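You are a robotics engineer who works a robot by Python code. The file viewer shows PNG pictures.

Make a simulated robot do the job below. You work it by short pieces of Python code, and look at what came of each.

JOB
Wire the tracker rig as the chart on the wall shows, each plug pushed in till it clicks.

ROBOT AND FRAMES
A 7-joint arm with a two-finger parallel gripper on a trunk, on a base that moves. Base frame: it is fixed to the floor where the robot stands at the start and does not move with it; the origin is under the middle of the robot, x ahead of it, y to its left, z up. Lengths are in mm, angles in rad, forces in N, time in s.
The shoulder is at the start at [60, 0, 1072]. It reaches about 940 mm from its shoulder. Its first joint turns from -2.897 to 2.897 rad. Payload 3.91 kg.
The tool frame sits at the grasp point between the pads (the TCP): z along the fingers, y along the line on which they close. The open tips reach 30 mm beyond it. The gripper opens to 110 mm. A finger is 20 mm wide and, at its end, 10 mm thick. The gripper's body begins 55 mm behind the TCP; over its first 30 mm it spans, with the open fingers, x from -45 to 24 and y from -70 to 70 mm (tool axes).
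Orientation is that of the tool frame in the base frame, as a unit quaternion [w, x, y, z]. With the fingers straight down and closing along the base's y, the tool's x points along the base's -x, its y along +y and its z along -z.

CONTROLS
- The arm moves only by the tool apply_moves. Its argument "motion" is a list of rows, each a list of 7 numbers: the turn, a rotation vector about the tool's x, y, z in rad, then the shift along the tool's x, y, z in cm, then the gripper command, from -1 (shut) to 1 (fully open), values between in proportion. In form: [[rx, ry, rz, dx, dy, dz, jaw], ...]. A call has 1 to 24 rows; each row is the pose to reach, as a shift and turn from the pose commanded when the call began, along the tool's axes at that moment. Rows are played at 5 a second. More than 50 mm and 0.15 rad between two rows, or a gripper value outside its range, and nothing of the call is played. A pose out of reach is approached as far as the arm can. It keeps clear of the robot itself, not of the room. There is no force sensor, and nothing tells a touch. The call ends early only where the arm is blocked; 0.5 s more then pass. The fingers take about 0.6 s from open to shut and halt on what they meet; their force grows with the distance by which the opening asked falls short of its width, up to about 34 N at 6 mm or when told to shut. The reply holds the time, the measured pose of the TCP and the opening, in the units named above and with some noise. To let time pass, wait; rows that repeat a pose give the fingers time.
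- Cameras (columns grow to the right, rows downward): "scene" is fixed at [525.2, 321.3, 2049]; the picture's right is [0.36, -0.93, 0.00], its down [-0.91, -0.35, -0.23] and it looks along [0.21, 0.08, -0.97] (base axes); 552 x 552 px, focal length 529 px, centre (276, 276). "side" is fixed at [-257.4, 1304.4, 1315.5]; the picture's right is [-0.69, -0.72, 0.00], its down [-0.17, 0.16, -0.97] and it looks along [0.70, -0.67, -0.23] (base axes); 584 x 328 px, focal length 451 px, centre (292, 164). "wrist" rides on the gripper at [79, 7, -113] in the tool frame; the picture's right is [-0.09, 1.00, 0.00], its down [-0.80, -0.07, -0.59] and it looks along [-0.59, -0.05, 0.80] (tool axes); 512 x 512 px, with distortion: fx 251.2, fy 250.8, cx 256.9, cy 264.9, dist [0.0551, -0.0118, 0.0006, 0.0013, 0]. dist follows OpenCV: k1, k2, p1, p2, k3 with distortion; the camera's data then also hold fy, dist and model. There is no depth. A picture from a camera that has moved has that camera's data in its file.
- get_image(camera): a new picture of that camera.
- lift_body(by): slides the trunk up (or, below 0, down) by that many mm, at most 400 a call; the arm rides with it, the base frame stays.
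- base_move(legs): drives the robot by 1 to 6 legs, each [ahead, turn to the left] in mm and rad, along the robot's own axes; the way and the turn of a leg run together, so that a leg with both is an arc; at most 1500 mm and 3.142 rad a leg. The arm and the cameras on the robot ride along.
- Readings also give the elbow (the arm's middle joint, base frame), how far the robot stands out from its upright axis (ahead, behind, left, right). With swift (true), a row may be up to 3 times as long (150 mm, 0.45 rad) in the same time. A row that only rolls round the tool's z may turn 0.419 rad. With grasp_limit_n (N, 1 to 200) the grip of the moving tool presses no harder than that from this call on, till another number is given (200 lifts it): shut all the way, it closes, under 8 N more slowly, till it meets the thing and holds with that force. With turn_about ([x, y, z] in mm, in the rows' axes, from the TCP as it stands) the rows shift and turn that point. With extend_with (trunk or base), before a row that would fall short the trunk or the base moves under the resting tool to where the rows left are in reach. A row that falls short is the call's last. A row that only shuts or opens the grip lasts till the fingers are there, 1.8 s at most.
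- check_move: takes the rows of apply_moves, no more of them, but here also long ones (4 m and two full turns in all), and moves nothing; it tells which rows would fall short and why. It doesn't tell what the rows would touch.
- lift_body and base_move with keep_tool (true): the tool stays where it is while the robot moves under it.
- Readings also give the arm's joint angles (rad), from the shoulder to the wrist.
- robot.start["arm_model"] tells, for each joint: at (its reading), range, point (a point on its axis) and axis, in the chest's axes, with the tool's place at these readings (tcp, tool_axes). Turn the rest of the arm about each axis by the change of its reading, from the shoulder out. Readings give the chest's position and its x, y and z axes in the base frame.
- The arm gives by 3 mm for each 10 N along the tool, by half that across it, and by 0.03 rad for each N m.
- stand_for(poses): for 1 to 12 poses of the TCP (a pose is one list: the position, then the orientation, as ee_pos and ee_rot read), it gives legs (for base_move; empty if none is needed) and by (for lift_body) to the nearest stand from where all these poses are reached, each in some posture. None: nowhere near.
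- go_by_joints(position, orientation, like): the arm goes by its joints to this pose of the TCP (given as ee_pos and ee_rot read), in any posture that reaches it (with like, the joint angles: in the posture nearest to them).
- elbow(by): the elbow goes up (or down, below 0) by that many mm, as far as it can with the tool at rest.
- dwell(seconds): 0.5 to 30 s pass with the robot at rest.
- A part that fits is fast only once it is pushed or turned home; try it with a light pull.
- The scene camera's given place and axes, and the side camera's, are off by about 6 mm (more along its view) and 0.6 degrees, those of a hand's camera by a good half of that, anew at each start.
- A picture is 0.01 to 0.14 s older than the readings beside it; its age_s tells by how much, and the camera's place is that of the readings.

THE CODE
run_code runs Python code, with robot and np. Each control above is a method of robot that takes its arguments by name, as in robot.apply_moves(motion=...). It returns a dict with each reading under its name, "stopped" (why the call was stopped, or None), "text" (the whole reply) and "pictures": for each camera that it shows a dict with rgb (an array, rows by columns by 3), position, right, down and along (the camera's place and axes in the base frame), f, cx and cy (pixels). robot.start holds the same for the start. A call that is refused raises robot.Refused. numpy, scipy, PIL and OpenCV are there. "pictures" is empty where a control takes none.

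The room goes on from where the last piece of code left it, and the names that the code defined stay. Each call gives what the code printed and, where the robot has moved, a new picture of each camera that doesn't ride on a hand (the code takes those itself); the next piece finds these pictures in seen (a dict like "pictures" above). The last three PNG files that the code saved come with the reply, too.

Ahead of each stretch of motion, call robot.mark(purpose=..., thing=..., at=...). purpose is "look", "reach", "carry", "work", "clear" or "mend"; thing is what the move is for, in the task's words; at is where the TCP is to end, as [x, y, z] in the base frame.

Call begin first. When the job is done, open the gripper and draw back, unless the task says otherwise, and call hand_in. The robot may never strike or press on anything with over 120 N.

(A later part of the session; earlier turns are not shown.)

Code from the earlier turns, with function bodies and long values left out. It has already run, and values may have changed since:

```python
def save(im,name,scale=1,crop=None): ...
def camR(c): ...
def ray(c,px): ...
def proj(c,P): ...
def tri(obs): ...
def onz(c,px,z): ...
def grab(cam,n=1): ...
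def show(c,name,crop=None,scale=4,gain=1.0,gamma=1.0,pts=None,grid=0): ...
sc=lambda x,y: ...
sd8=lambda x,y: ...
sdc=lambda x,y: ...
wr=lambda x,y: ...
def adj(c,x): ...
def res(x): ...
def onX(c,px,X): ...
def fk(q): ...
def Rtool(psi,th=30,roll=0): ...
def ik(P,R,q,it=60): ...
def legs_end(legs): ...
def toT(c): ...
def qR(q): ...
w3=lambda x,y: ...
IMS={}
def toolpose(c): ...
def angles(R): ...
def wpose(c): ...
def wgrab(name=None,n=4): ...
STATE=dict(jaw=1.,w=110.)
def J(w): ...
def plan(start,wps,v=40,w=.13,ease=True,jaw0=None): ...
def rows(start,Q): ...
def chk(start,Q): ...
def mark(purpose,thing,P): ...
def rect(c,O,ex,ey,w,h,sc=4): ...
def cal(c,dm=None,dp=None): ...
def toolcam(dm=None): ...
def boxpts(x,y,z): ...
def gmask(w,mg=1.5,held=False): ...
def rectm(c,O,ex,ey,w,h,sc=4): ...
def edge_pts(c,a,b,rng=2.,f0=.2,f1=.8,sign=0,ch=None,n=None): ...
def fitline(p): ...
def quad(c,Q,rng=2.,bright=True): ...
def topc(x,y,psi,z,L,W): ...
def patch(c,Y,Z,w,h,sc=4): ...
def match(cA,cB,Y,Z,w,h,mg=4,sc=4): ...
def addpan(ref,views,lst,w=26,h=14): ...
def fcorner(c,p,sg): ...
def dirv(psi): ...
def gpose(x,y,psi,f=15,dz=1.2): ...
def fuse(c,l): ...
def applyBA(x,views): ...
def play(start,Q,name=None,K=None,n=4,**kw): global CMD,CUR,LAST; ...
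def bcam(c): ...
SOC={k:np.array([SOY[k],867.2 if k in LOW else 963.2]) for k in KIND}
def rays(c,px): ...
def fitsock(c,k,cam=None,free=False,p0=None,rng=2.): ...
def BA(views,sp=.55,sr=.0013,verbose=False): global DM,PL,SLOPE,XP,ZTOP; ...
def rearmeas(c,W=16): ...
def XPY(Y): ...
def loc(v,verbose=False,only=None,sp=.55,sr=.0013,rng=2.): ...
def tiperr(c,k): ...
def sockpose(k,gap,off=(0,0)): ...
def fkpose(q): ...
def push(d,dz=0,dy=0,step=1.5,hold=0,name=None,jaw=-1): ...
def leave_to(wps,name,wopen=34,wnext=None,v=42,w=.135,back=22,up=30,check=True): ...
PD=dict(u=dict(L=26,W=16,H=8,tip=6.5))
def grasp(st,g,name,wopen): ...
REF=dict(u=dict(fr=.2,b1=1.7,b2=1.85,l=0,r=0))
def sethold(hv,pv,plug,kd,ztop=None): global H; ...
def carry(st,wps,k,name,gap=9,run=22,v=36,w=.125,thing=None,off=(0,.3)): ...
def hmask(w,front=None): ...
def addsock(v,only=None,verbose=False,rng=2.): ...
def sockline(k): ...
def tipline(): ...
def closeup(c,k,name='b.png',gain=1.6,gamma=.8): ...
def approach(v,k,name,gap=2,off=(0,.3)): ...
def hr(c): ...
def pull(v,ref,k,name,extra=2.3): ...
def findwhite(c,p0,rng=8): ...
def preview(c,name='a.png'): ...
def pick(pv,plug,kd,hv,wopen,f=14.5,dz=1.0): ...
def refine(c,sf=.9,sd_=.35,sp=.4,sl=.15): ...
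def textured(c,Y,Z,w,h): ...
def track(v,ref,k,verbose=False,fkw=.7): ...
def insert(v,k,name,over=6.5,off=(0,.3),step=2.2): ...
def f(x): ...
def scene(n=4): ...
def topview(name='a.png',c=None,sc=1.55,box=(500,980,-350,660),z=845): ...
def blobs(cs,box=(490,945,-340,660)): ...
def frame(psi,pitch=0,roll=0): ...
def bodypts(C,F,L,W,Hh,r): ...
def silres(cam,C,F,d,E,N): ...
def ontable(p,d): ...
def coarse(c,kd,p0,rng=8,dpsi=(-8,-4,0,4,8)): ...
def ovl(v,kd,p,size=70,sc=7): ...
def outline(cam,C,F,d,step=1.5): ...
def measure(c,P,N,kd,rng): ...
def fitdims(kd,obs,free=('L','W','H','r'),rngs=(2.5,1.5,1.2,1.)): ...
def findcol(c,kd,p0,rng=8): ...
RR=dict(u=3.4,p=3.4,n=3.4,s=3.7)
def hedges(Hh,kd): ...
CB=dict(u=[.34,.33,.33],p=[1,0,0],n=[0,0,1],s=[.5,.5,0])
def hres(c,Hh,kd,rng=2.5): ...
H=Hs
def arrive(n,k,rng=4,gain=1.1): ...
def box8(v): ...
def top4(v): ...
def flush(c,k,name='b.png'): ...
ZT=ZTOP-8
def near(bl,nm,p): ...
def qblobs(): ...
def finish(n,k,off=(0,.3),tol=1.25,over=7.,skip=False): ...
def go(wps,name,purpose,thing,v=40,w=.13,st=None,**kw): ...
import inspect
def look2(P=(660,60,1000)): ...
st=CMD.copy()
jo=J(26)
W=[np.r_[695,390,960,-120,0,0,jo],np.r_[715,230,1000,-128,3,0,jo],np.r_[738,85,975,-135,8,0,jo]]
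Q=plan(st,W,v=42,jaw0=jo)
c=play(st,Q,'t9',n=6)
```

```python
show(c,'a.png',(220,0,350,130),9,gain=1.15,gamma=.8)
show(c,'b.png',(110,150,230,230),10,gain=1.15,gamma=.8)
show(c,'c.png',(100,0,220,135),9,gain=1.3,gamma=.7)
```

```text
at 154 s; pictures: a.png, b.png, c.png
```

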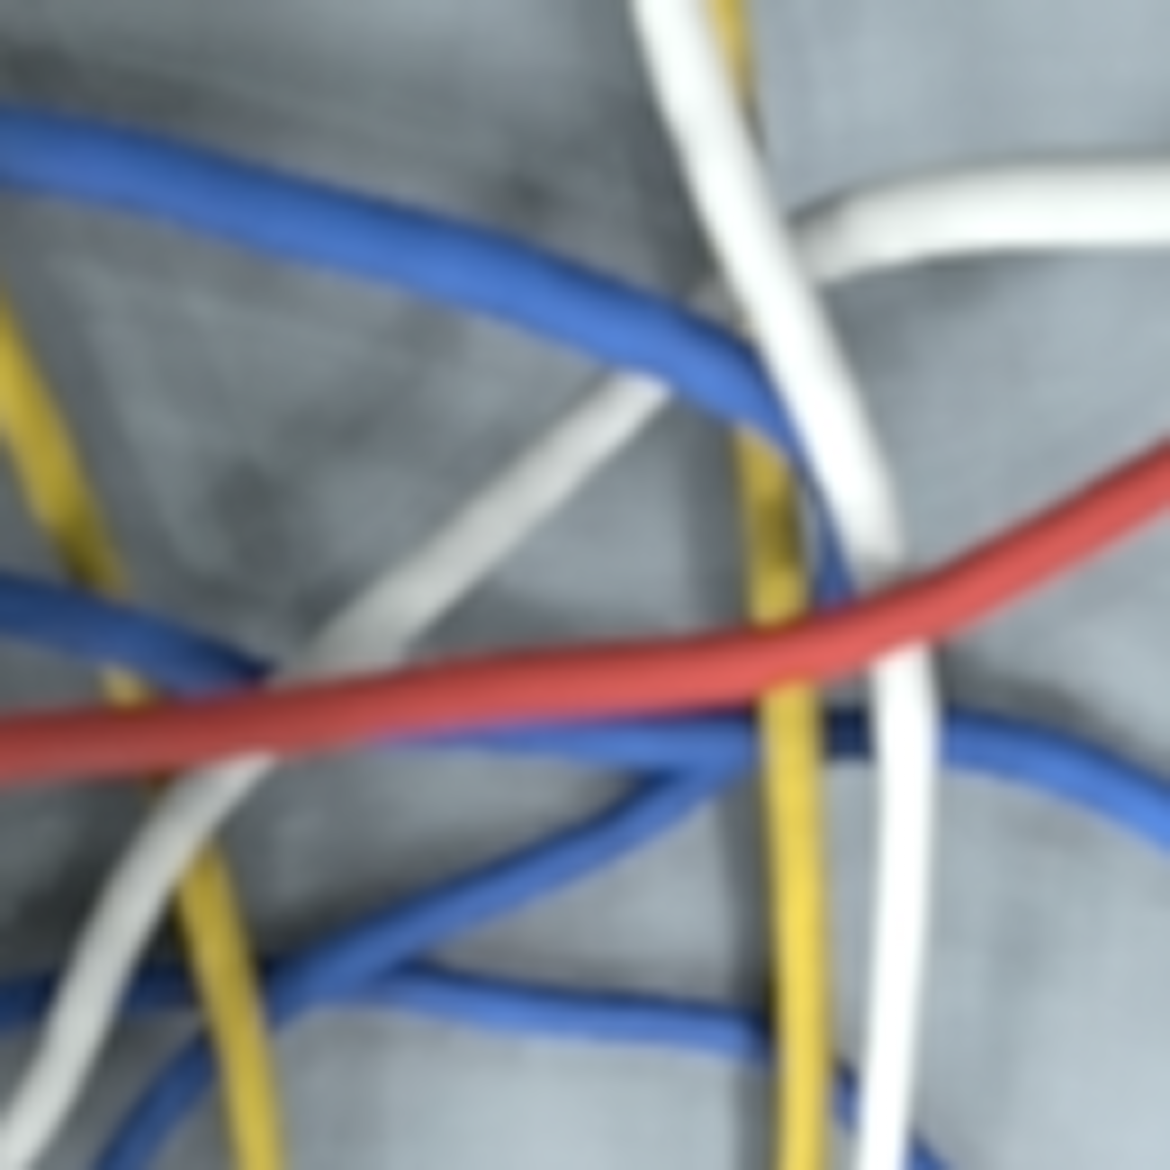

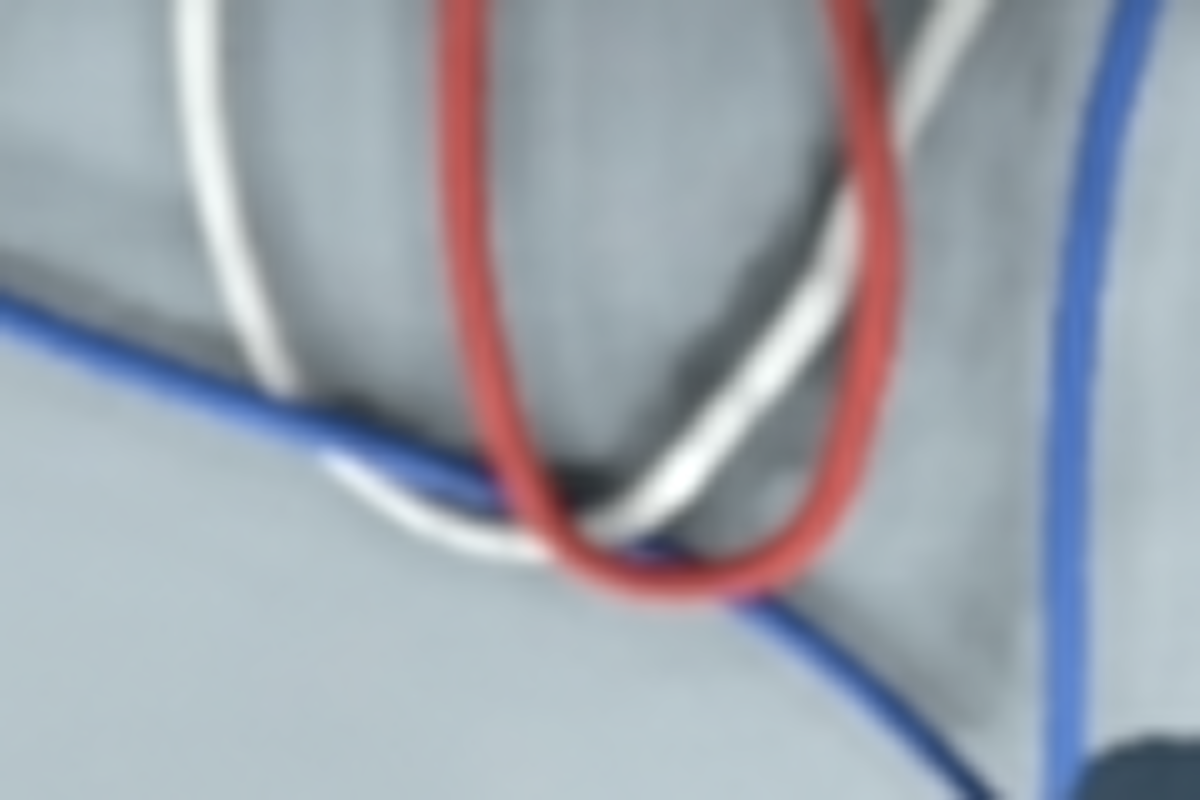

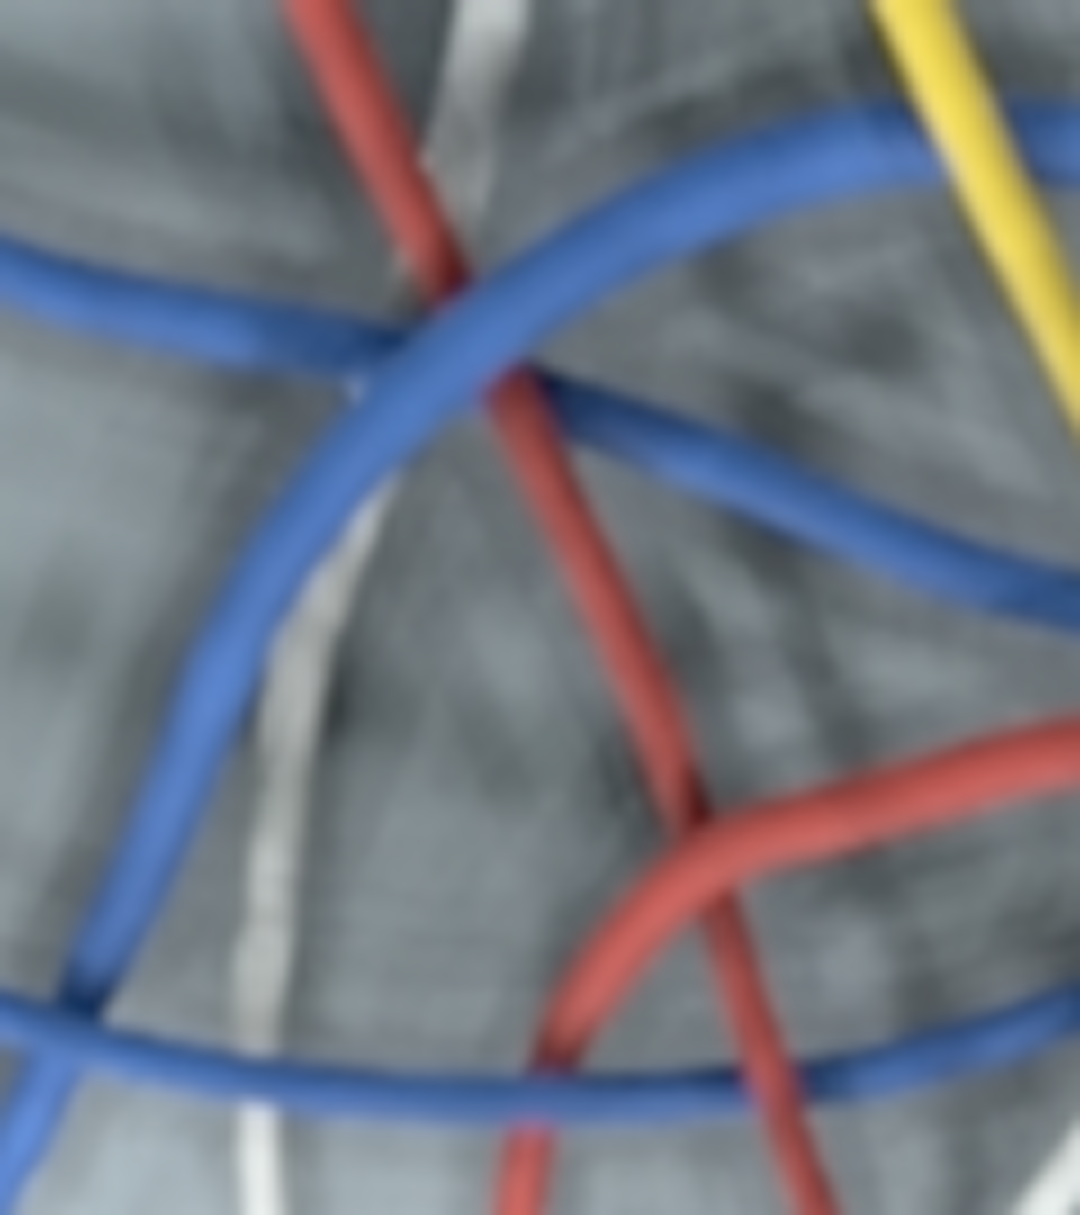

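```python
bl=blobs(scene())
for b in bl: print(b)
print(SOC)
```

```text
red [936.7  64.2] axis 177 area 191
red [714.2 602.7] axis 85 area 190
red [686.9  -8. ] axis 33 area 205
red [641.2   3.2] axis 39 area 197
red [ 567.8 -244.4] axis 178 area 285
red [ 567.  -201.6] axis 23 area 280
yel [714.2 602.9] axis 84 area 229
yel [686.9  -7.9] axis 33 area 238
yel [641.4   3.3] axis 39 area 238
blue [814.9 -37.1] axis 70 area 371
blue [768.5 -35.9] axis 63 area 342
blue [621.5 234.7] axis 107 area 309
blue [ 589.2 -111.3] axis 161 area 343
blue [ 565.8 -149.9] axis 151 area 338
blue [545.3 259.2] axis 142 area 256
white [ 934.8 -212. ] axis 52 area 167
white [760.4 -52.8] axis 136 area 131
('red', array([936.72,  64.2 ]), np.float64(177.19932413995758))
('red', array([714.16, 602.75]), np.float64(84.52079967353252))
('red', array([686.92,  -8.  ]), np.float64(32.80518083266875))
('red', array([641.25,   3.22]), np.float64(38.57051768645675))
('red', array([ 567.83, -244.44]), np.float64(178.09200315486694))
('red', array([ 567.  , -201.62]), np.float64(22.56397341171973))
('yel', array([714.2 , 602.92]), np.float64(83.90263997211326))
('yel', array([686.95,  -7.93]), np.float64(32.71866365166176))
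('yel', array([641.4 ,   3.29]), np.float64(39.18282194710673))
('blue', array([814.92, -37.08]), np.float64(70.01550024074969))
('blue', array([768.48, -35.86]), np.float64(63.04014587550283))
('blue', array([621.53, 234.66]), np.float64(107.03411252000728))
('blue', array([ 589.18, -111.25]), np.float64(161.00664693705767))
('blue', array([ 565.8 , -149.88]), np.float64(151.00151987754205))
('blue', array([545.27, 259.2 ]), np.float64(141.5959259325011))
('white', array([ 934.83, -211.99]), np.float64(52.42466944912853))
('white', array([760.41, -52.83]), np.float64(135.82215227882529))
{'lcNET': array([581.  , 964.24]), 'lcSYNC': array([521.  , 964.24]), 'hubA': array([405.09, 964.24]), 'hubB': array([345.21, 964.22]), 'hubC': array([285.13, 964.24]), 'hub12': array([225.06, 964.24]), 'syL': array([120.06, 964.28]), 'syUSB': array([ 60.15, 964.24]), 'sy12': array([  0.23, 964.2 ]), 'syR': array([-59.75, 964.24]), 'rcNET': array([-174.56,  964.24]), 'rcSYNC': array([-234.69,  964.26]), 'ldUSB': array([550.  , 868.37]), 'ccA': array([419.92, 868.38]), 'ccNET': array([355.  , 868.39]), 'ccB': array([284.93, 868.32]), 'ccC': array([215.05, 868.37]), 'pwA': array([ 65.16, 868.41]), 'pwB': array([-24.65, 868.39]), 'rdUSB': array([-204.29,  868.36])}
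at 154 s; pictures: none, as the robot has not moved
```

```python
p=near(bl,'yel',[688,-8,-147]);print(p)
g=gpose(*p,f=15,dz=40)
c=go([np.r_[715,35,950,-142,22,0,J(25)],np.r_[g,J(25)]],'p9','reach','yellow plug',v=36)
c['bpose']=c['pose'].copy()
show(c,'a.png',(130,60,390,290),4.5,gain=1.1)
print(RR,CB)
```

```text
[ 686.95   -7.93 -147.28]
t 155.8 n 5 cmd [ 699.57    0.18  911.8  -147.28   30.      0.  ] err [-0.34 -0.32  0.09 -0.14  0.1   0.  ] w 25.0 q [-0.59  1.2  -1.28  1.8   0.69  1.21  1.66] trunk 93.0
elbow [474.8, 503.0, 1197.0]
{'u': 3.4, 'p': 3.4, 'n': 3.4, 's': 3.7} {'u': [0.34, 0.33, 0.33], 'p': [1, 0, 0], 'n': [0, 0, 1], 's': [0.5, 0.5, 0]}
at 156 s; pictures: scene, side, a.png
```

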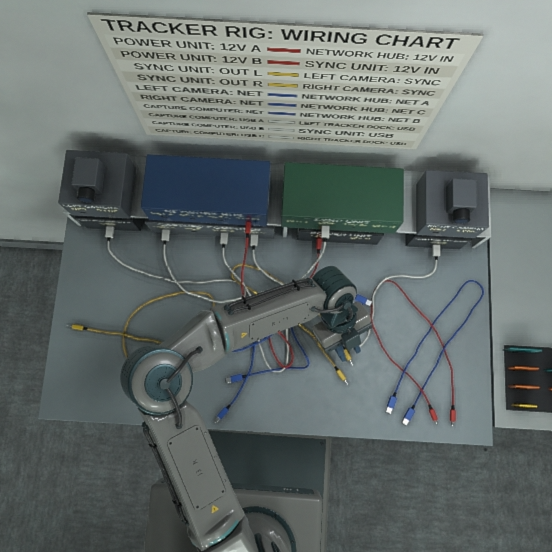

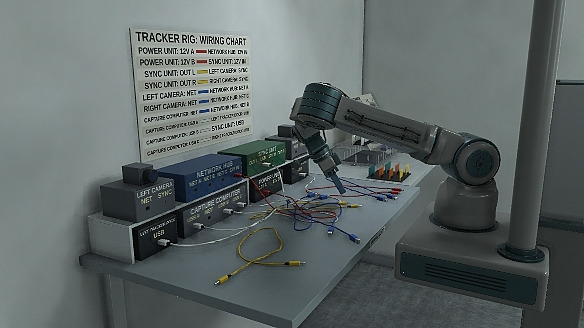

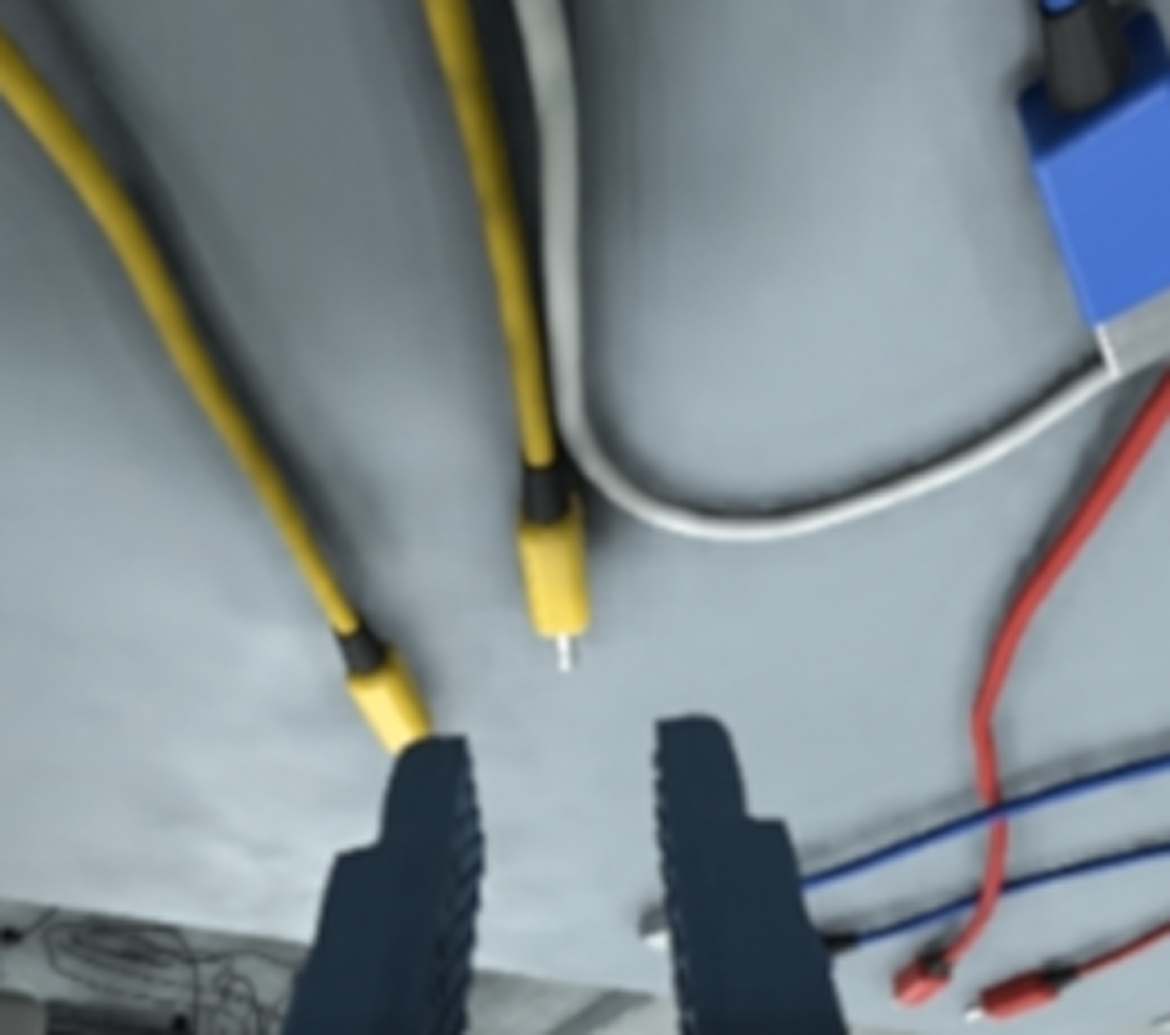

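```python
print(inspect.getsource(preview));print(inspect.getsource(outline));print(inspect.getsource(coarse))
for v in ('t8','t9'): IMS[v]['bpose']=IMS[v]['pose'].copy()
ps=fitdims('s',[('p9',(687,-8,-147)),('t8',(615,458,-145))])
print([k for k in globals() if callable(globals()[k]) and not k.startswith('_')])
```

```text
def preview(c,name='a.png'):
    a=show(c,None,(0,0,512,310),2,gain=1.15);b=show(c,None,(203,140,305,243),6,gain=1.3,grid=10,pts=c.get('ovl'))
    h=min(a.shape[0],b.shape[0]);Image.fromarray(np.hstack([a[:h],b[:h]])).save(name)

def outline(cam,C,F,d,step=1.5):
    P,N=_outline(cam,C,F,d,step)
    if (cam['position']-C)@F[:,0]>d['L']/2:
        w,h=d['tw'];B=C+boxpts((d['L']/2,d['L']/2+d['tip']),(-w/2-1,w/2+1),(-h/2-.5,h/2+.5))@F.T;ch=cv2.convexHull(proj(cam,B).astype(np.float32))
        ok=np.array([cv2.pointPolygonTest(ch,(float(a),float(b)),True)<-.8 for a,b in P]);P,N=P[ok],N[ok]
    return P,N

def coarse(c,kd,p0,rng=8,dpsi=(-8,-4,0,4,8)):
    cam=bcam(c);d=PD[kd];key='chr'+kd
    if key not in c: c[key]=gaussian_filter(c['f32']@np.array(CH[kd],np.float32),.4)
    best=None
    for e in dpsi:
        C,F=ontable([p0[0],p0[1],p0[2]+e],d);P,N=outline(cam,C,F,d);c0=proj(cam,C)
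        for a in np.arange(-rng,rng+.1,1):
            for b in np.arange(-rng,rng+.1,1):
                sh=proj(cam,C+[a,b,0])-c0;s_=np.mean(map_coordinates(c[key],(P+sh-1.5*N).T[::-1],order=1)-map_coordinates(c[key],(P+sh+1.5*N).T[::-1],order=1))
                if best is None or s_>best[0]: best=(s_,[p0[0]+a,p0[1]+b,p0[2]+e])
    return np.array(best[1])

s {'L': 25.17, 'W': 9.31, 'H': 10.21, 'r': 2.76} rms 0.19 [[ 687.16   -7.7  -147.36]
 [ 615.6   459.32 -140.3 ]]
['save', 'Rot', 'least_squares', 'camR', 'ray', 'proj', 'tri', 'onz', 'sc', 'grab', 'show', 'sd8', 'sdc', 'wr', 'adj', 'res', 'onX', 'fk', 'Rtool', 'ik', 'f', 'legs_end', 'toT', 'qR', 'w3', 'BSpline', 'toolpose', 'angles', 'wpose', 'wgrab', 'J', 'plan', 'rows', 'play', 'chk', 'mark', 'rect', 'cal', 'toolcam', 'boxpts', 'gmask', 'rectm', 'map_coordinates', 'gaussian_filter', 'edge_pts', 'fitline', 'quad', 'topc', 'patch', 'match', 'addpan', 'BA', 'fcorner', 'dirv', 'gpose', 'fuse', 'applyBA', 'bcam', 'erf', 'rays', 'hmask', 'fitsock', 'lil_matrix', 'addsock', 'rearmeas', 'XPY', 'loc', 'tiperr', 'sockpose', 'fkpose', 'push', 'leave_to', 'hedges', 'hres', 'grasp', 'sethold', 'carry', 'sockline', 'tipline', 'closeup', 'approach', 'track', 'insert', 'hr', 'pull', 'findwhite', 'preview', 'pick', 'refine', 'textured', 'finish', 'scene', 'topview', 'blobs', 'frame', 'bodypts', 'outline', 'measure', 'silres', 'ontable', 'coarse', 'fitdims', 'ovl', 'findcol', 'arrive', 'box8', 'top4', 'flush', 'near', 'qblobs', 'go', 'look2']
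at 156 s; pictures: none, as the robot has not moved
```

```python
PD['s'].update(L=25.6,W=9.6,H=10.,r=2.8)
P=findcol(c,'s',ps[0],rng=2)
c8=IMS['t8'];P8=findcol(c8,'s',ps[1],rng=2)
def axmarks(c,P,kd,ds):
    C,F=ontable(P,PD[kd]);return [np.array(proj(bcam(c),np.array([C+(PD[kd]['L']/2+d)*F[:,0]+s*F[:,1] for s in(2.5,5)]))) for d in ds]
u=proj(bcam(c8),ontable(P8,PD['s'])[0])
show(c8,'a.png',(u[0]-25,u[1]-35,u[0]+25,u[1]+40),12,gain=1.2,pts=c8['ovl']+axmarks(c8,P8,'s',(0,10,12,14,16)))
def foot(c,P,f,w):
    d=np.r_[dirv(P[2])[:2],0];n=np.array([-d[1],d[0],0]);C=np.r_[P[:2],ZT+2]-(f-15)*d;out=[]
    for s in(1,-1): out.append(proj(bcam(c),np.array([C+a*d+s*b*n for a,b in((-10.5,w/2),(-10.5,w/2+10),(8.7,w/2+10),(8.7,w/2),(-10.5,w/2))])))
    return out
u=proj(bcam(c),ontable(P,PD['s'])[0])
show(c,'b.png',(u[0]-50,u[1]-45,u[0]+50,u[1]+40),10,gain=1.2,pts=c['ovl']+axmarks(c,P,'s',(0,10,12,14,16))+foot(c,P,15,22))
```

```text
s plug [ 687.17   -7.71 -147.36] rms 0.27 n 44
s plug [ 615.66  459.41 -140.3 ] rms 0.18 n 52
at 156 s; pictures: a.png, b.png
```

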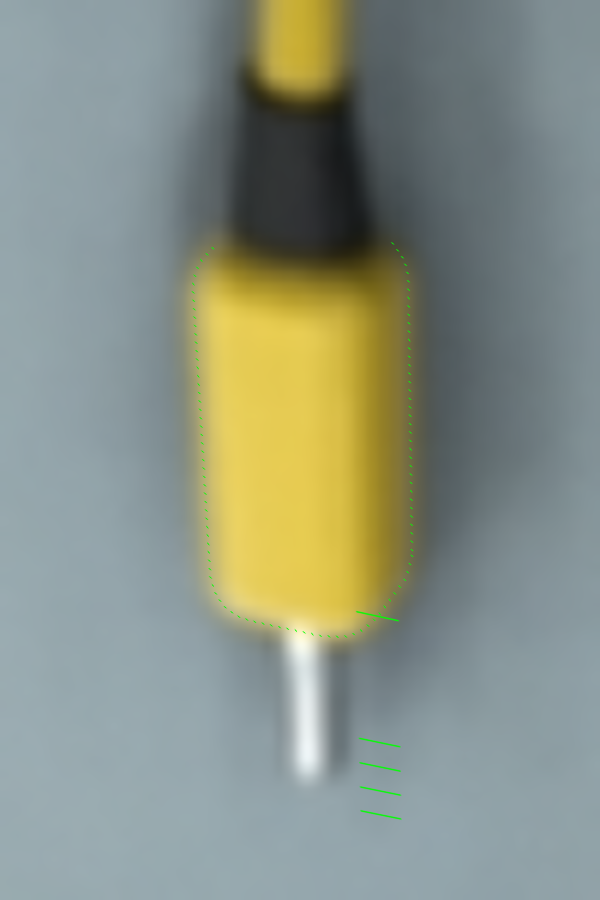

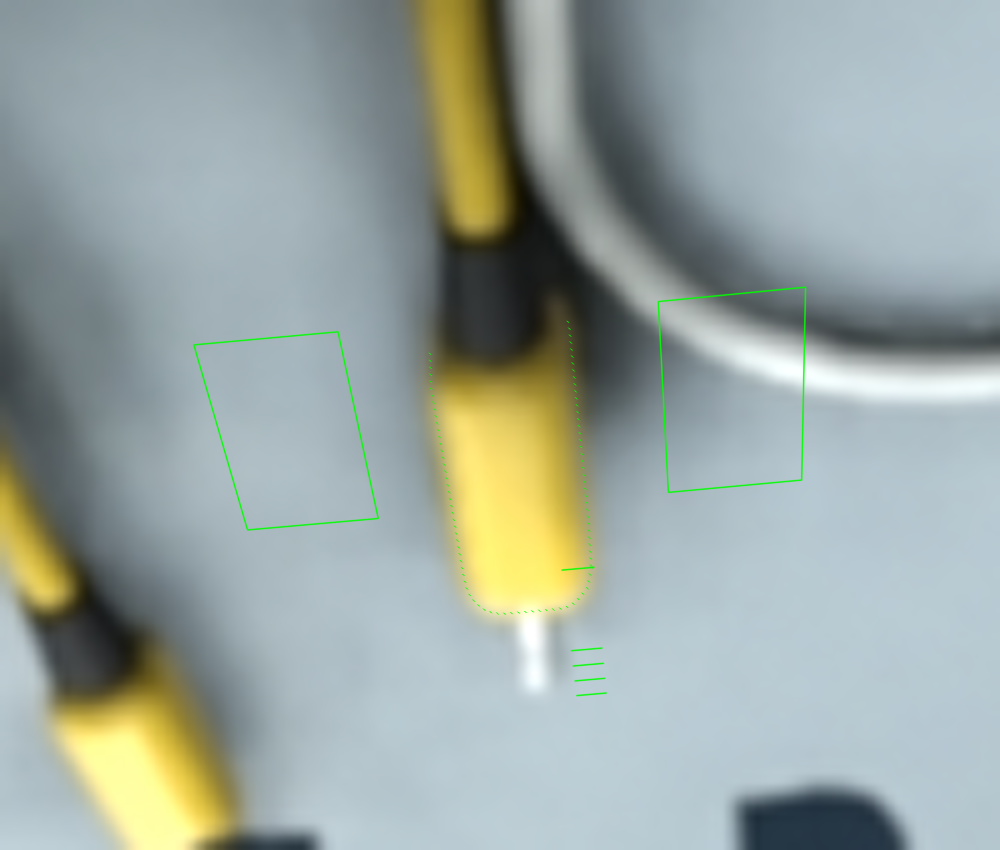

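```python
PD['s']['tip']=14.
def pick2(pv,plug,kd,hv,wopen,f=15.3,dz=1.0,ahead=7):
    g=gpose(*plug,f=f,dz=dz);st=IMS[pv]['bpose'].copy();st[3]=g[3]+(st[3]-g[3]+180)%360-180
    a=gpose(*plug,f=f-ahead,dz=dz+1.);jo=J(wopen)
    mark('reach',STATE['next'],g)
    Q=plan(st,[a+[0,0,12,0,0,0],a],v=16);Q[:,6]=jo
    c=play(st,np.vstack([Q,np.r_[(a+g)/2,jo],np.r_[g,jo],np.r_[g,J(wopen-4)],np.r_[g,-1],np.r_[g,-1]]),hv);STATE['thing']=STATE['next']
    sethold(hv,pv,plug,kd);ps=c['bpose'];ps[3]=g[3]+(ps[3]-g[3]+180)%360-180
    return c
c=pick2('p9',P,'s','h9',19.5)
print(hres(c,H,'s'))
tc=toolcam();c['ovl']=[proj(tc,np.array(E)) for E in hedges(H,'s').values()]
preview(c)
```

```text
t 158.0 n 9 cmd [ 700.06    0.54  872.8  -147.36   30.      0.  ] err [ 0.77 -0.66 -0.56 -0.18  0.11 -0.35] w 8.6 q [-0.57  1.26 -1.22  1.8   0.75  1.17  1.67] trunk 93.0
pose [ 701.03    0.57  872.17 -147.48   30.05   -0.36] fwd 16.14 down 26.37
{'fr': -6.523645365255196e-15, 'rl': nan, 'l': -0.09999999999998567, 'r': -0.09999999999999784}
at 158 s; pictures: scene, side, a.png
```

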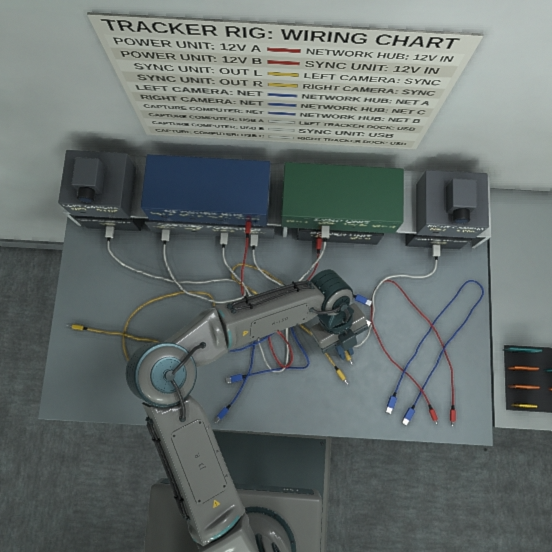

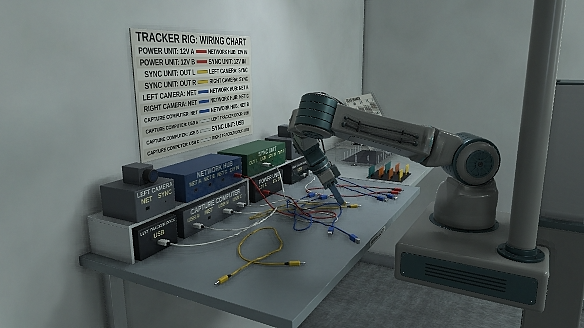

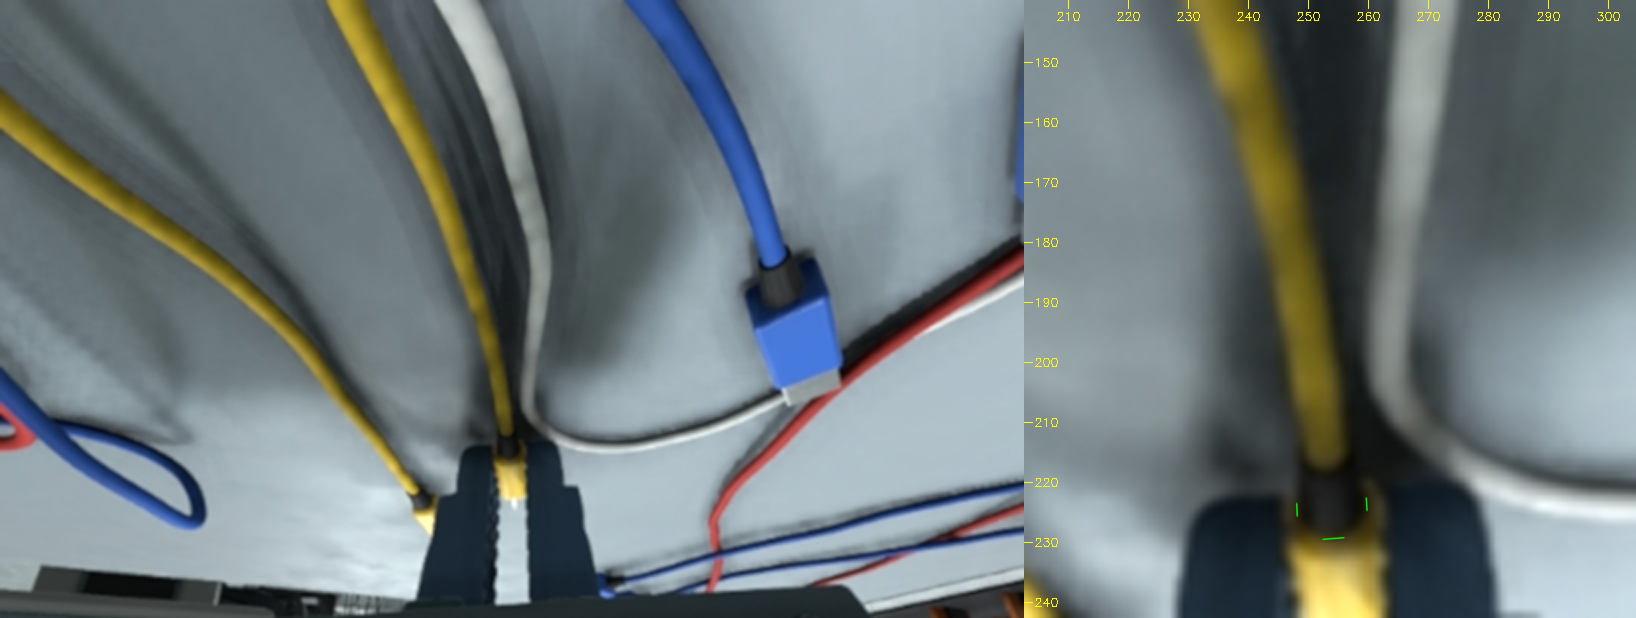

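```python
d=PD['s'];a=H['ax'];y=np.array([0,1.,0]);up=np.cross(a,y)
tipp=H['C']+H['tip']*a
pts=c['ovl']+[proj(tc,np.array([tipp+1.75*up-1.75*y,tipp+1.75*up+1.75*y]))]
show(c,'a.png',(232,205,280,265),16,gain=1.3,pts=pts,grid=10)
for k,E in hedges(H,'s').items(): print(k,proj(tc,np.array(E)))
print((c['f32']@np.array(CB['s']))[218:258,254].round())
```

```text
fr [[254.75 248.85]
 [259.59 248.48]]
rl [[252.29 229.4 ]
 [255.86 229.11]]
l [[247.96 223.36]
 [248.04 225.56]]
r [[259.55 222.41]
 [259.68 224.62]]
[ 21.  16.  20.  22.  23.  25.  25.  26.  27.  28.  30.  39.  61.  81. 103. 130. 152. 162. 171. 178. 183. 186. 189. 193. 197. 200. 204. 206. 208. 210. 212.
 206. 182. 168. 167. 165. 165. 167. 167. 167.]
at 158 s; pictures: a.png
```

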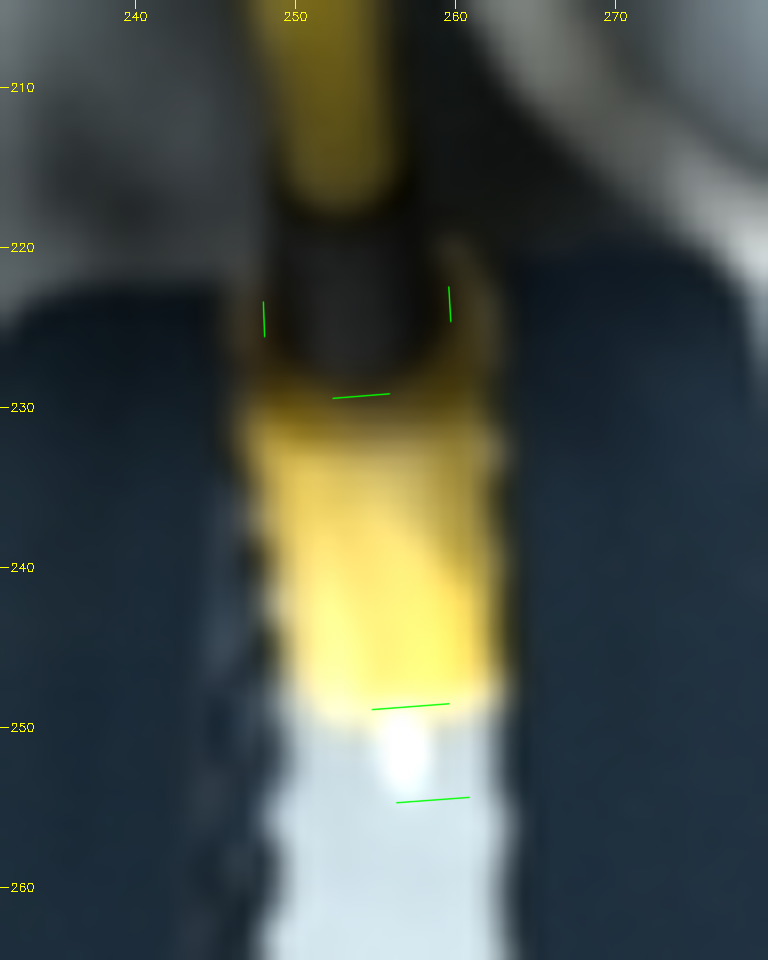

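```python
print((c['f32']@np.array([.5,.5,-1]))[224:256,254].round())
print(c['f32'][251:254,248:265].mean(0).round().T)
print((c['f32']@np.array([.5,.5,-1]))[224:226,243:266].mean(0).round())
CB['s']=[.5,.5,-1]
print(hres(c,H,'s'),hres(c,H,'s',1.5))
```

```text
[ -1.  -0.  -0.   2.   8.  20.  33.  45.  56.  66.  76.  83.  88.  92.  94.  96.  97.  97.  98.  98.  97.  97.  95.  90.  76.  50.  20.  -1.  -9. -12. -12.
 -13.]
[[ 38.  70. 121. 150. 158. 160. 161. 175. 205. 212. 189. 164. 162. 157. 118.  59.  24.]
 [ 49.  82. 133. 163. 170. 172. 172. 186. 215. 221. 199. 175. 173. 168. 130.  70.  35.]
 [ 58.  90. 140. 168. 174. 174. 174. 186. 215. 221. 198. 175. 176. 173. 135.  76.  43.]]
[-8. -6.  0.  8. 13. 13.  8.  4.  1.  0. -0. -1. -0. -0.  0.  4. 11. 19. 21. 16.  5. -4. -9.]
{'fr': -6.523645365255196e-15, 'rl': -0.30000000000000593, 'l': -1.0000000000000078, 'r': 0.40000000000001973} {'fr': -6.523645365255196e-15, 'rl': -0.30000000000000593, 'l': -1.0000000000000078, 'r': 0.40000000000001973}
at 158 s; pictures: none, as the robot has not moved
```

```python
RR['s']=3.4;m=hres(c,H,'s');print(m)
REF['s']=dict(fr=0.,rl=round(m['rl'],1),l=-.4,r=0.)
c=carry(IMS['h9']['bpose'],[[708,6,925,-142,30,0],[750,40,985,-95,30,0],[800,100,1000,-25,30,0]],'syL','i9',gap=11,thing='yellow plug to SYNC UNIT OUT L')
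e=arrive(9,'syL')
```

```text
{'fr': -6.523645365255196e-15, 'rl': 0.10000000000000042, 'l': -0.4999999999999962, 'r': -0.10000000000001298}
t 163.9 n 26 cmd [893.71 120.12 990.96  -0.07  30.05   0.  ] err [-1.16  0.22  1.25 -0.08  0.13 -0.04] w 8.6 q [-0.02  0.53 -0.14  1.8   0.38  0.31 -0.43] trunk 93.0
elbow [439.2, 315.3, 1381.1]
refine fwd,up,pitch,lat [ 0.17  0.1   0.21 -0.01]
hold {'fr': 0.2, 'rl': -0.6, 'l': -0.3, 'r': 0.3}
   hubC [0.44 0.45] rms 3.8 con 93 frac 1.00 sc 1.21
   sy12 [0.6  0.37] rms 2.5 con 94 frac 1.00 sc 1.10
   syR [0.55 0.36] rms 3.1 con 100 frac 1.00 sc 1.10
   pwB [0.65 0.54] rms 2.2 con 82 frac 1.00 sc 0.79
loc ['hubC', 'sy12', 'syR', 'pwB'] dp [-0.15 -0.54 -0.35  0.03  0.28 -0.61] res [-0.18  0.02 -0.07  0.05  0.01 -0.01 -0.08 -0.37] pose [892.4  119.79 991.86  -0.19  30.16  -0.04]
tip-socket [-12.09  -0.44   1.49] yaw,pitch [-0.19  0.33] roll -0.04
at 164 s; pictures: scene, side, a.png, b.png
```

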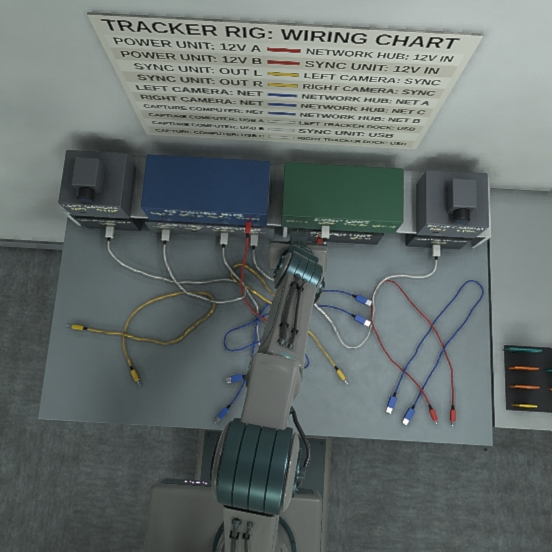

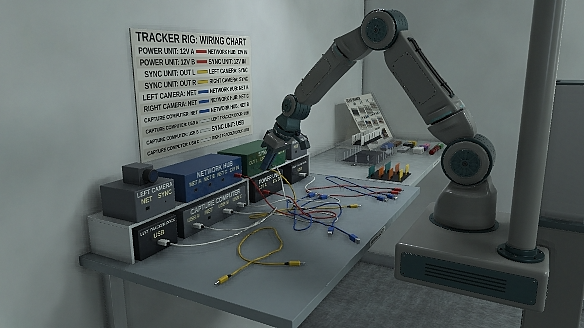

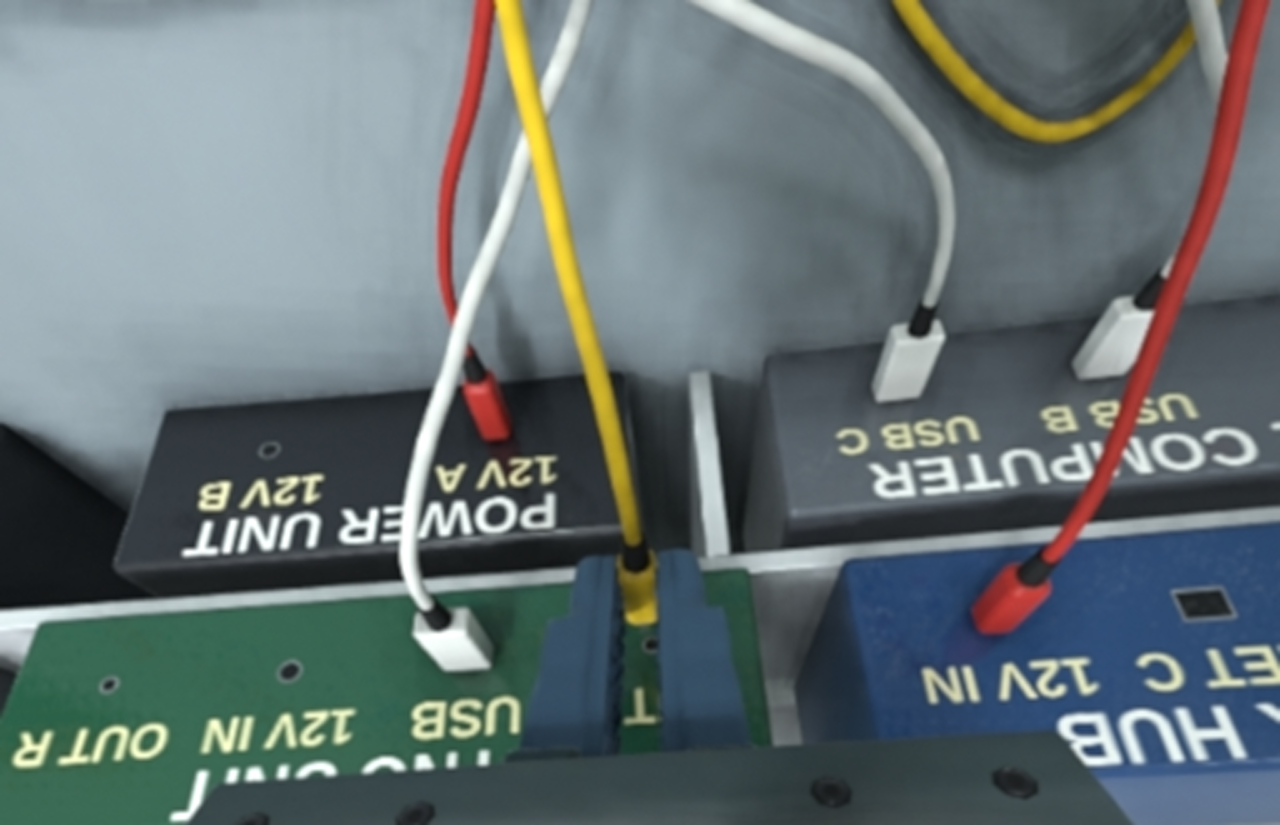

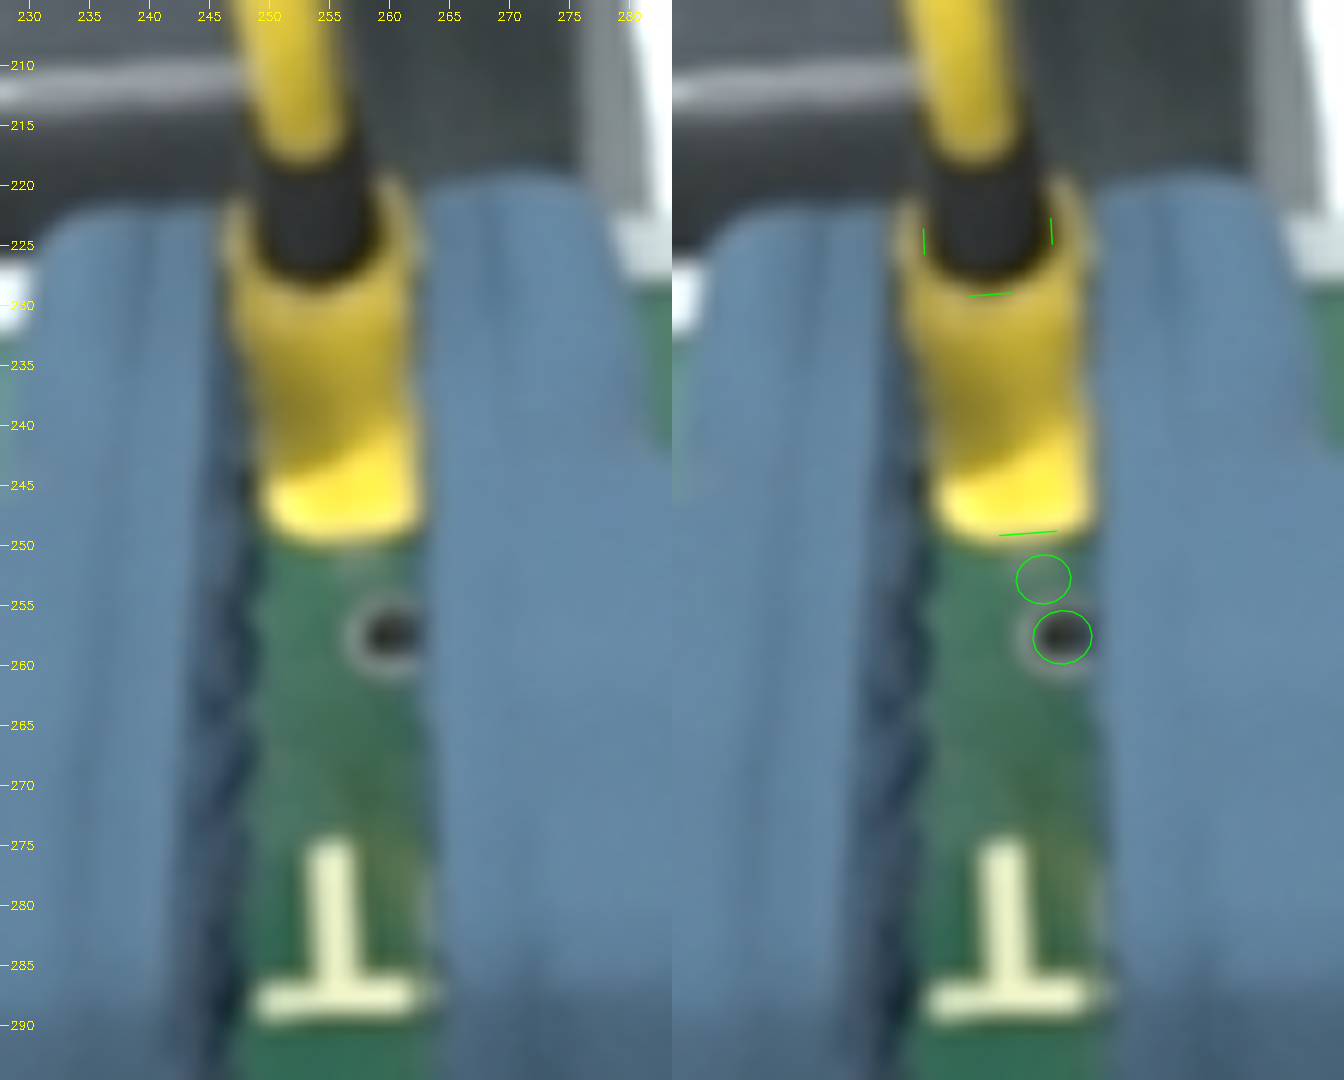

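```python
c2=grab('wrist',16);f_=c2['f32']
ch=f_[...,0]-.7*f_[...,1]
np.set_printoptions(linewidth=200)
print(np.arange(250,265));print(ch[249:257,250:265].round().astype(int))
print(f_[249:257,250:265,0].round().astype(int))
a=H['ax'];up=np.cross(a,y)
for dd in(4,8,11,14): print(dd,proj(tc,H['C']+(PD['s']['L']/2+dd)*a+1.75*up))
```

```text
[250 251 252 253 254 255 256 257 258 259 260 261 262 263 264]
[[  6  18  30  38  43  43  43  41  38  34  28  19  10   4   2]
 [ -2   1   6  12  17  19  20  20  17  12   6   1  -1  -1   1]
 [ -6  -6  -6  -5  -2   2   5   7   5   1  -3  -5  -4  -2  -1]
 [ -7  -9 -10 -10  -8  -5  -1   1   0  -2  -5  -6  -5  -3   0]
 [ -8  -9 -10 -11 -10  -8  -5  -2  -2  -2  -3  -3  -3  -2   0]
 [ -7  -9 -10 -10 -10  -9  -7  -3   1   3   3   3   1   0   1]
 [ -6  -9 -10 -11 -10  -9  -6   0   5   7   7   6   5   2   1]
 [ -6  -9 -10 -10 -10  -9  -3   4   7   7   6   5   3   1   1]]
[[ 47  74 102 120 130 129 127 122 116 108  93  71  51  42  48]
 [ 32  41  53  65  75  78  80  78  73  63  49  38  33  38  47]
 [ 28  33  35  37  40  46  54  56  53  48  40  33  32  38  46]
 [ 26  31  32  32  34  39  46  47  45  42  37  32  32  38  47]
 [ 26  30  31  32  32  35  39  41  41  40  37  35  34  39  48]
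 [ 29  31  32  31  30  32  34  39  44  46  44  43  40  41  48]
 [ 34  32  31  30  30  32  34  43  51  50  44  45  44  42  47]
 [ 35  33  31  30  29  31  39  51  48  37  30  31  33  37  47]]
4 [257.58 248.84]
8 [257.99 251.31]
11 [258.29 253.1 ]
14 [258.57 254.84]
at 164 s; pictures: none, as the robot has not moved
```

```python
finish(9,'syL',off=(0.2,.3))
```

```text
t 164.9 n 3 cmd [901.64 120.33 990.91  -0.07  29.84   0.  ] err [ 0.6  -0.72 -0.17  0.31  0.31 -0.09] w 8.6 q [-0.05  0.56 -0.18  1.76  0.44  0.33 -0.48] trunk 93.0
track n 13 centre 0 dp [0.23 0.66 0.09] maxres 0.7 pose [902.47 120.27 990.84   0.28  30.14  -0.07]
tip-socket [-2.03  0.37  0.45] yaw,pitch [0.28 0.3 ] roll -0.07
t 167.5 n 12 cmd [925.64 120.33 990.91  -0.07  29.84   0.  ] err [-8.15  0.19 -0.28 -0.16 -0.84 -0.03] w 8.6 q [-0.08  0.6  -0.22  1.68  0.42  0.4  -0.43] trunk 93.0
track n 11 centre 0 dp [0.77 0.13 0.84] maxres 0.5 pose [918.26 120.65 991.47  -0.22  28.94  -0.06]
tip-socket [13.2   0.39  0.19] yaw,pitch [-0.22 -0.9 ] roll -0.06
hold {'fr': 0.2, 'rl': -0.7, 'l': -0.3, 'r': 0.3}
depth measure 13.60 of 14.0
t 168.5 n 4 cmd [915.46 120.33 990.91  -0.07  29.84   0.  ] err [ 2.53 -0.26 -0.49 -0.06  0.16 -0.15] w 8.6 q [-0.07  0.59 -0.2   1.7   0.43  0.36 -0.45] trunk 93.0
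track n 11 centre 0 dp [-0.26  0.56  0.4 ] maxres 0.4 pose [917.72 120.63 990.82  -0.13  30.01  -0.13]
tip-socket [13.16  0.39  0.34] yaw,pitch [-0.13  0.18] roll -0.13
hold {'fr': 0.2, 'rl': -0.6, 'l': -0.3, 'r': 0.4}
HOLDS
at 169 s; pictures: scene, side, b.png
```

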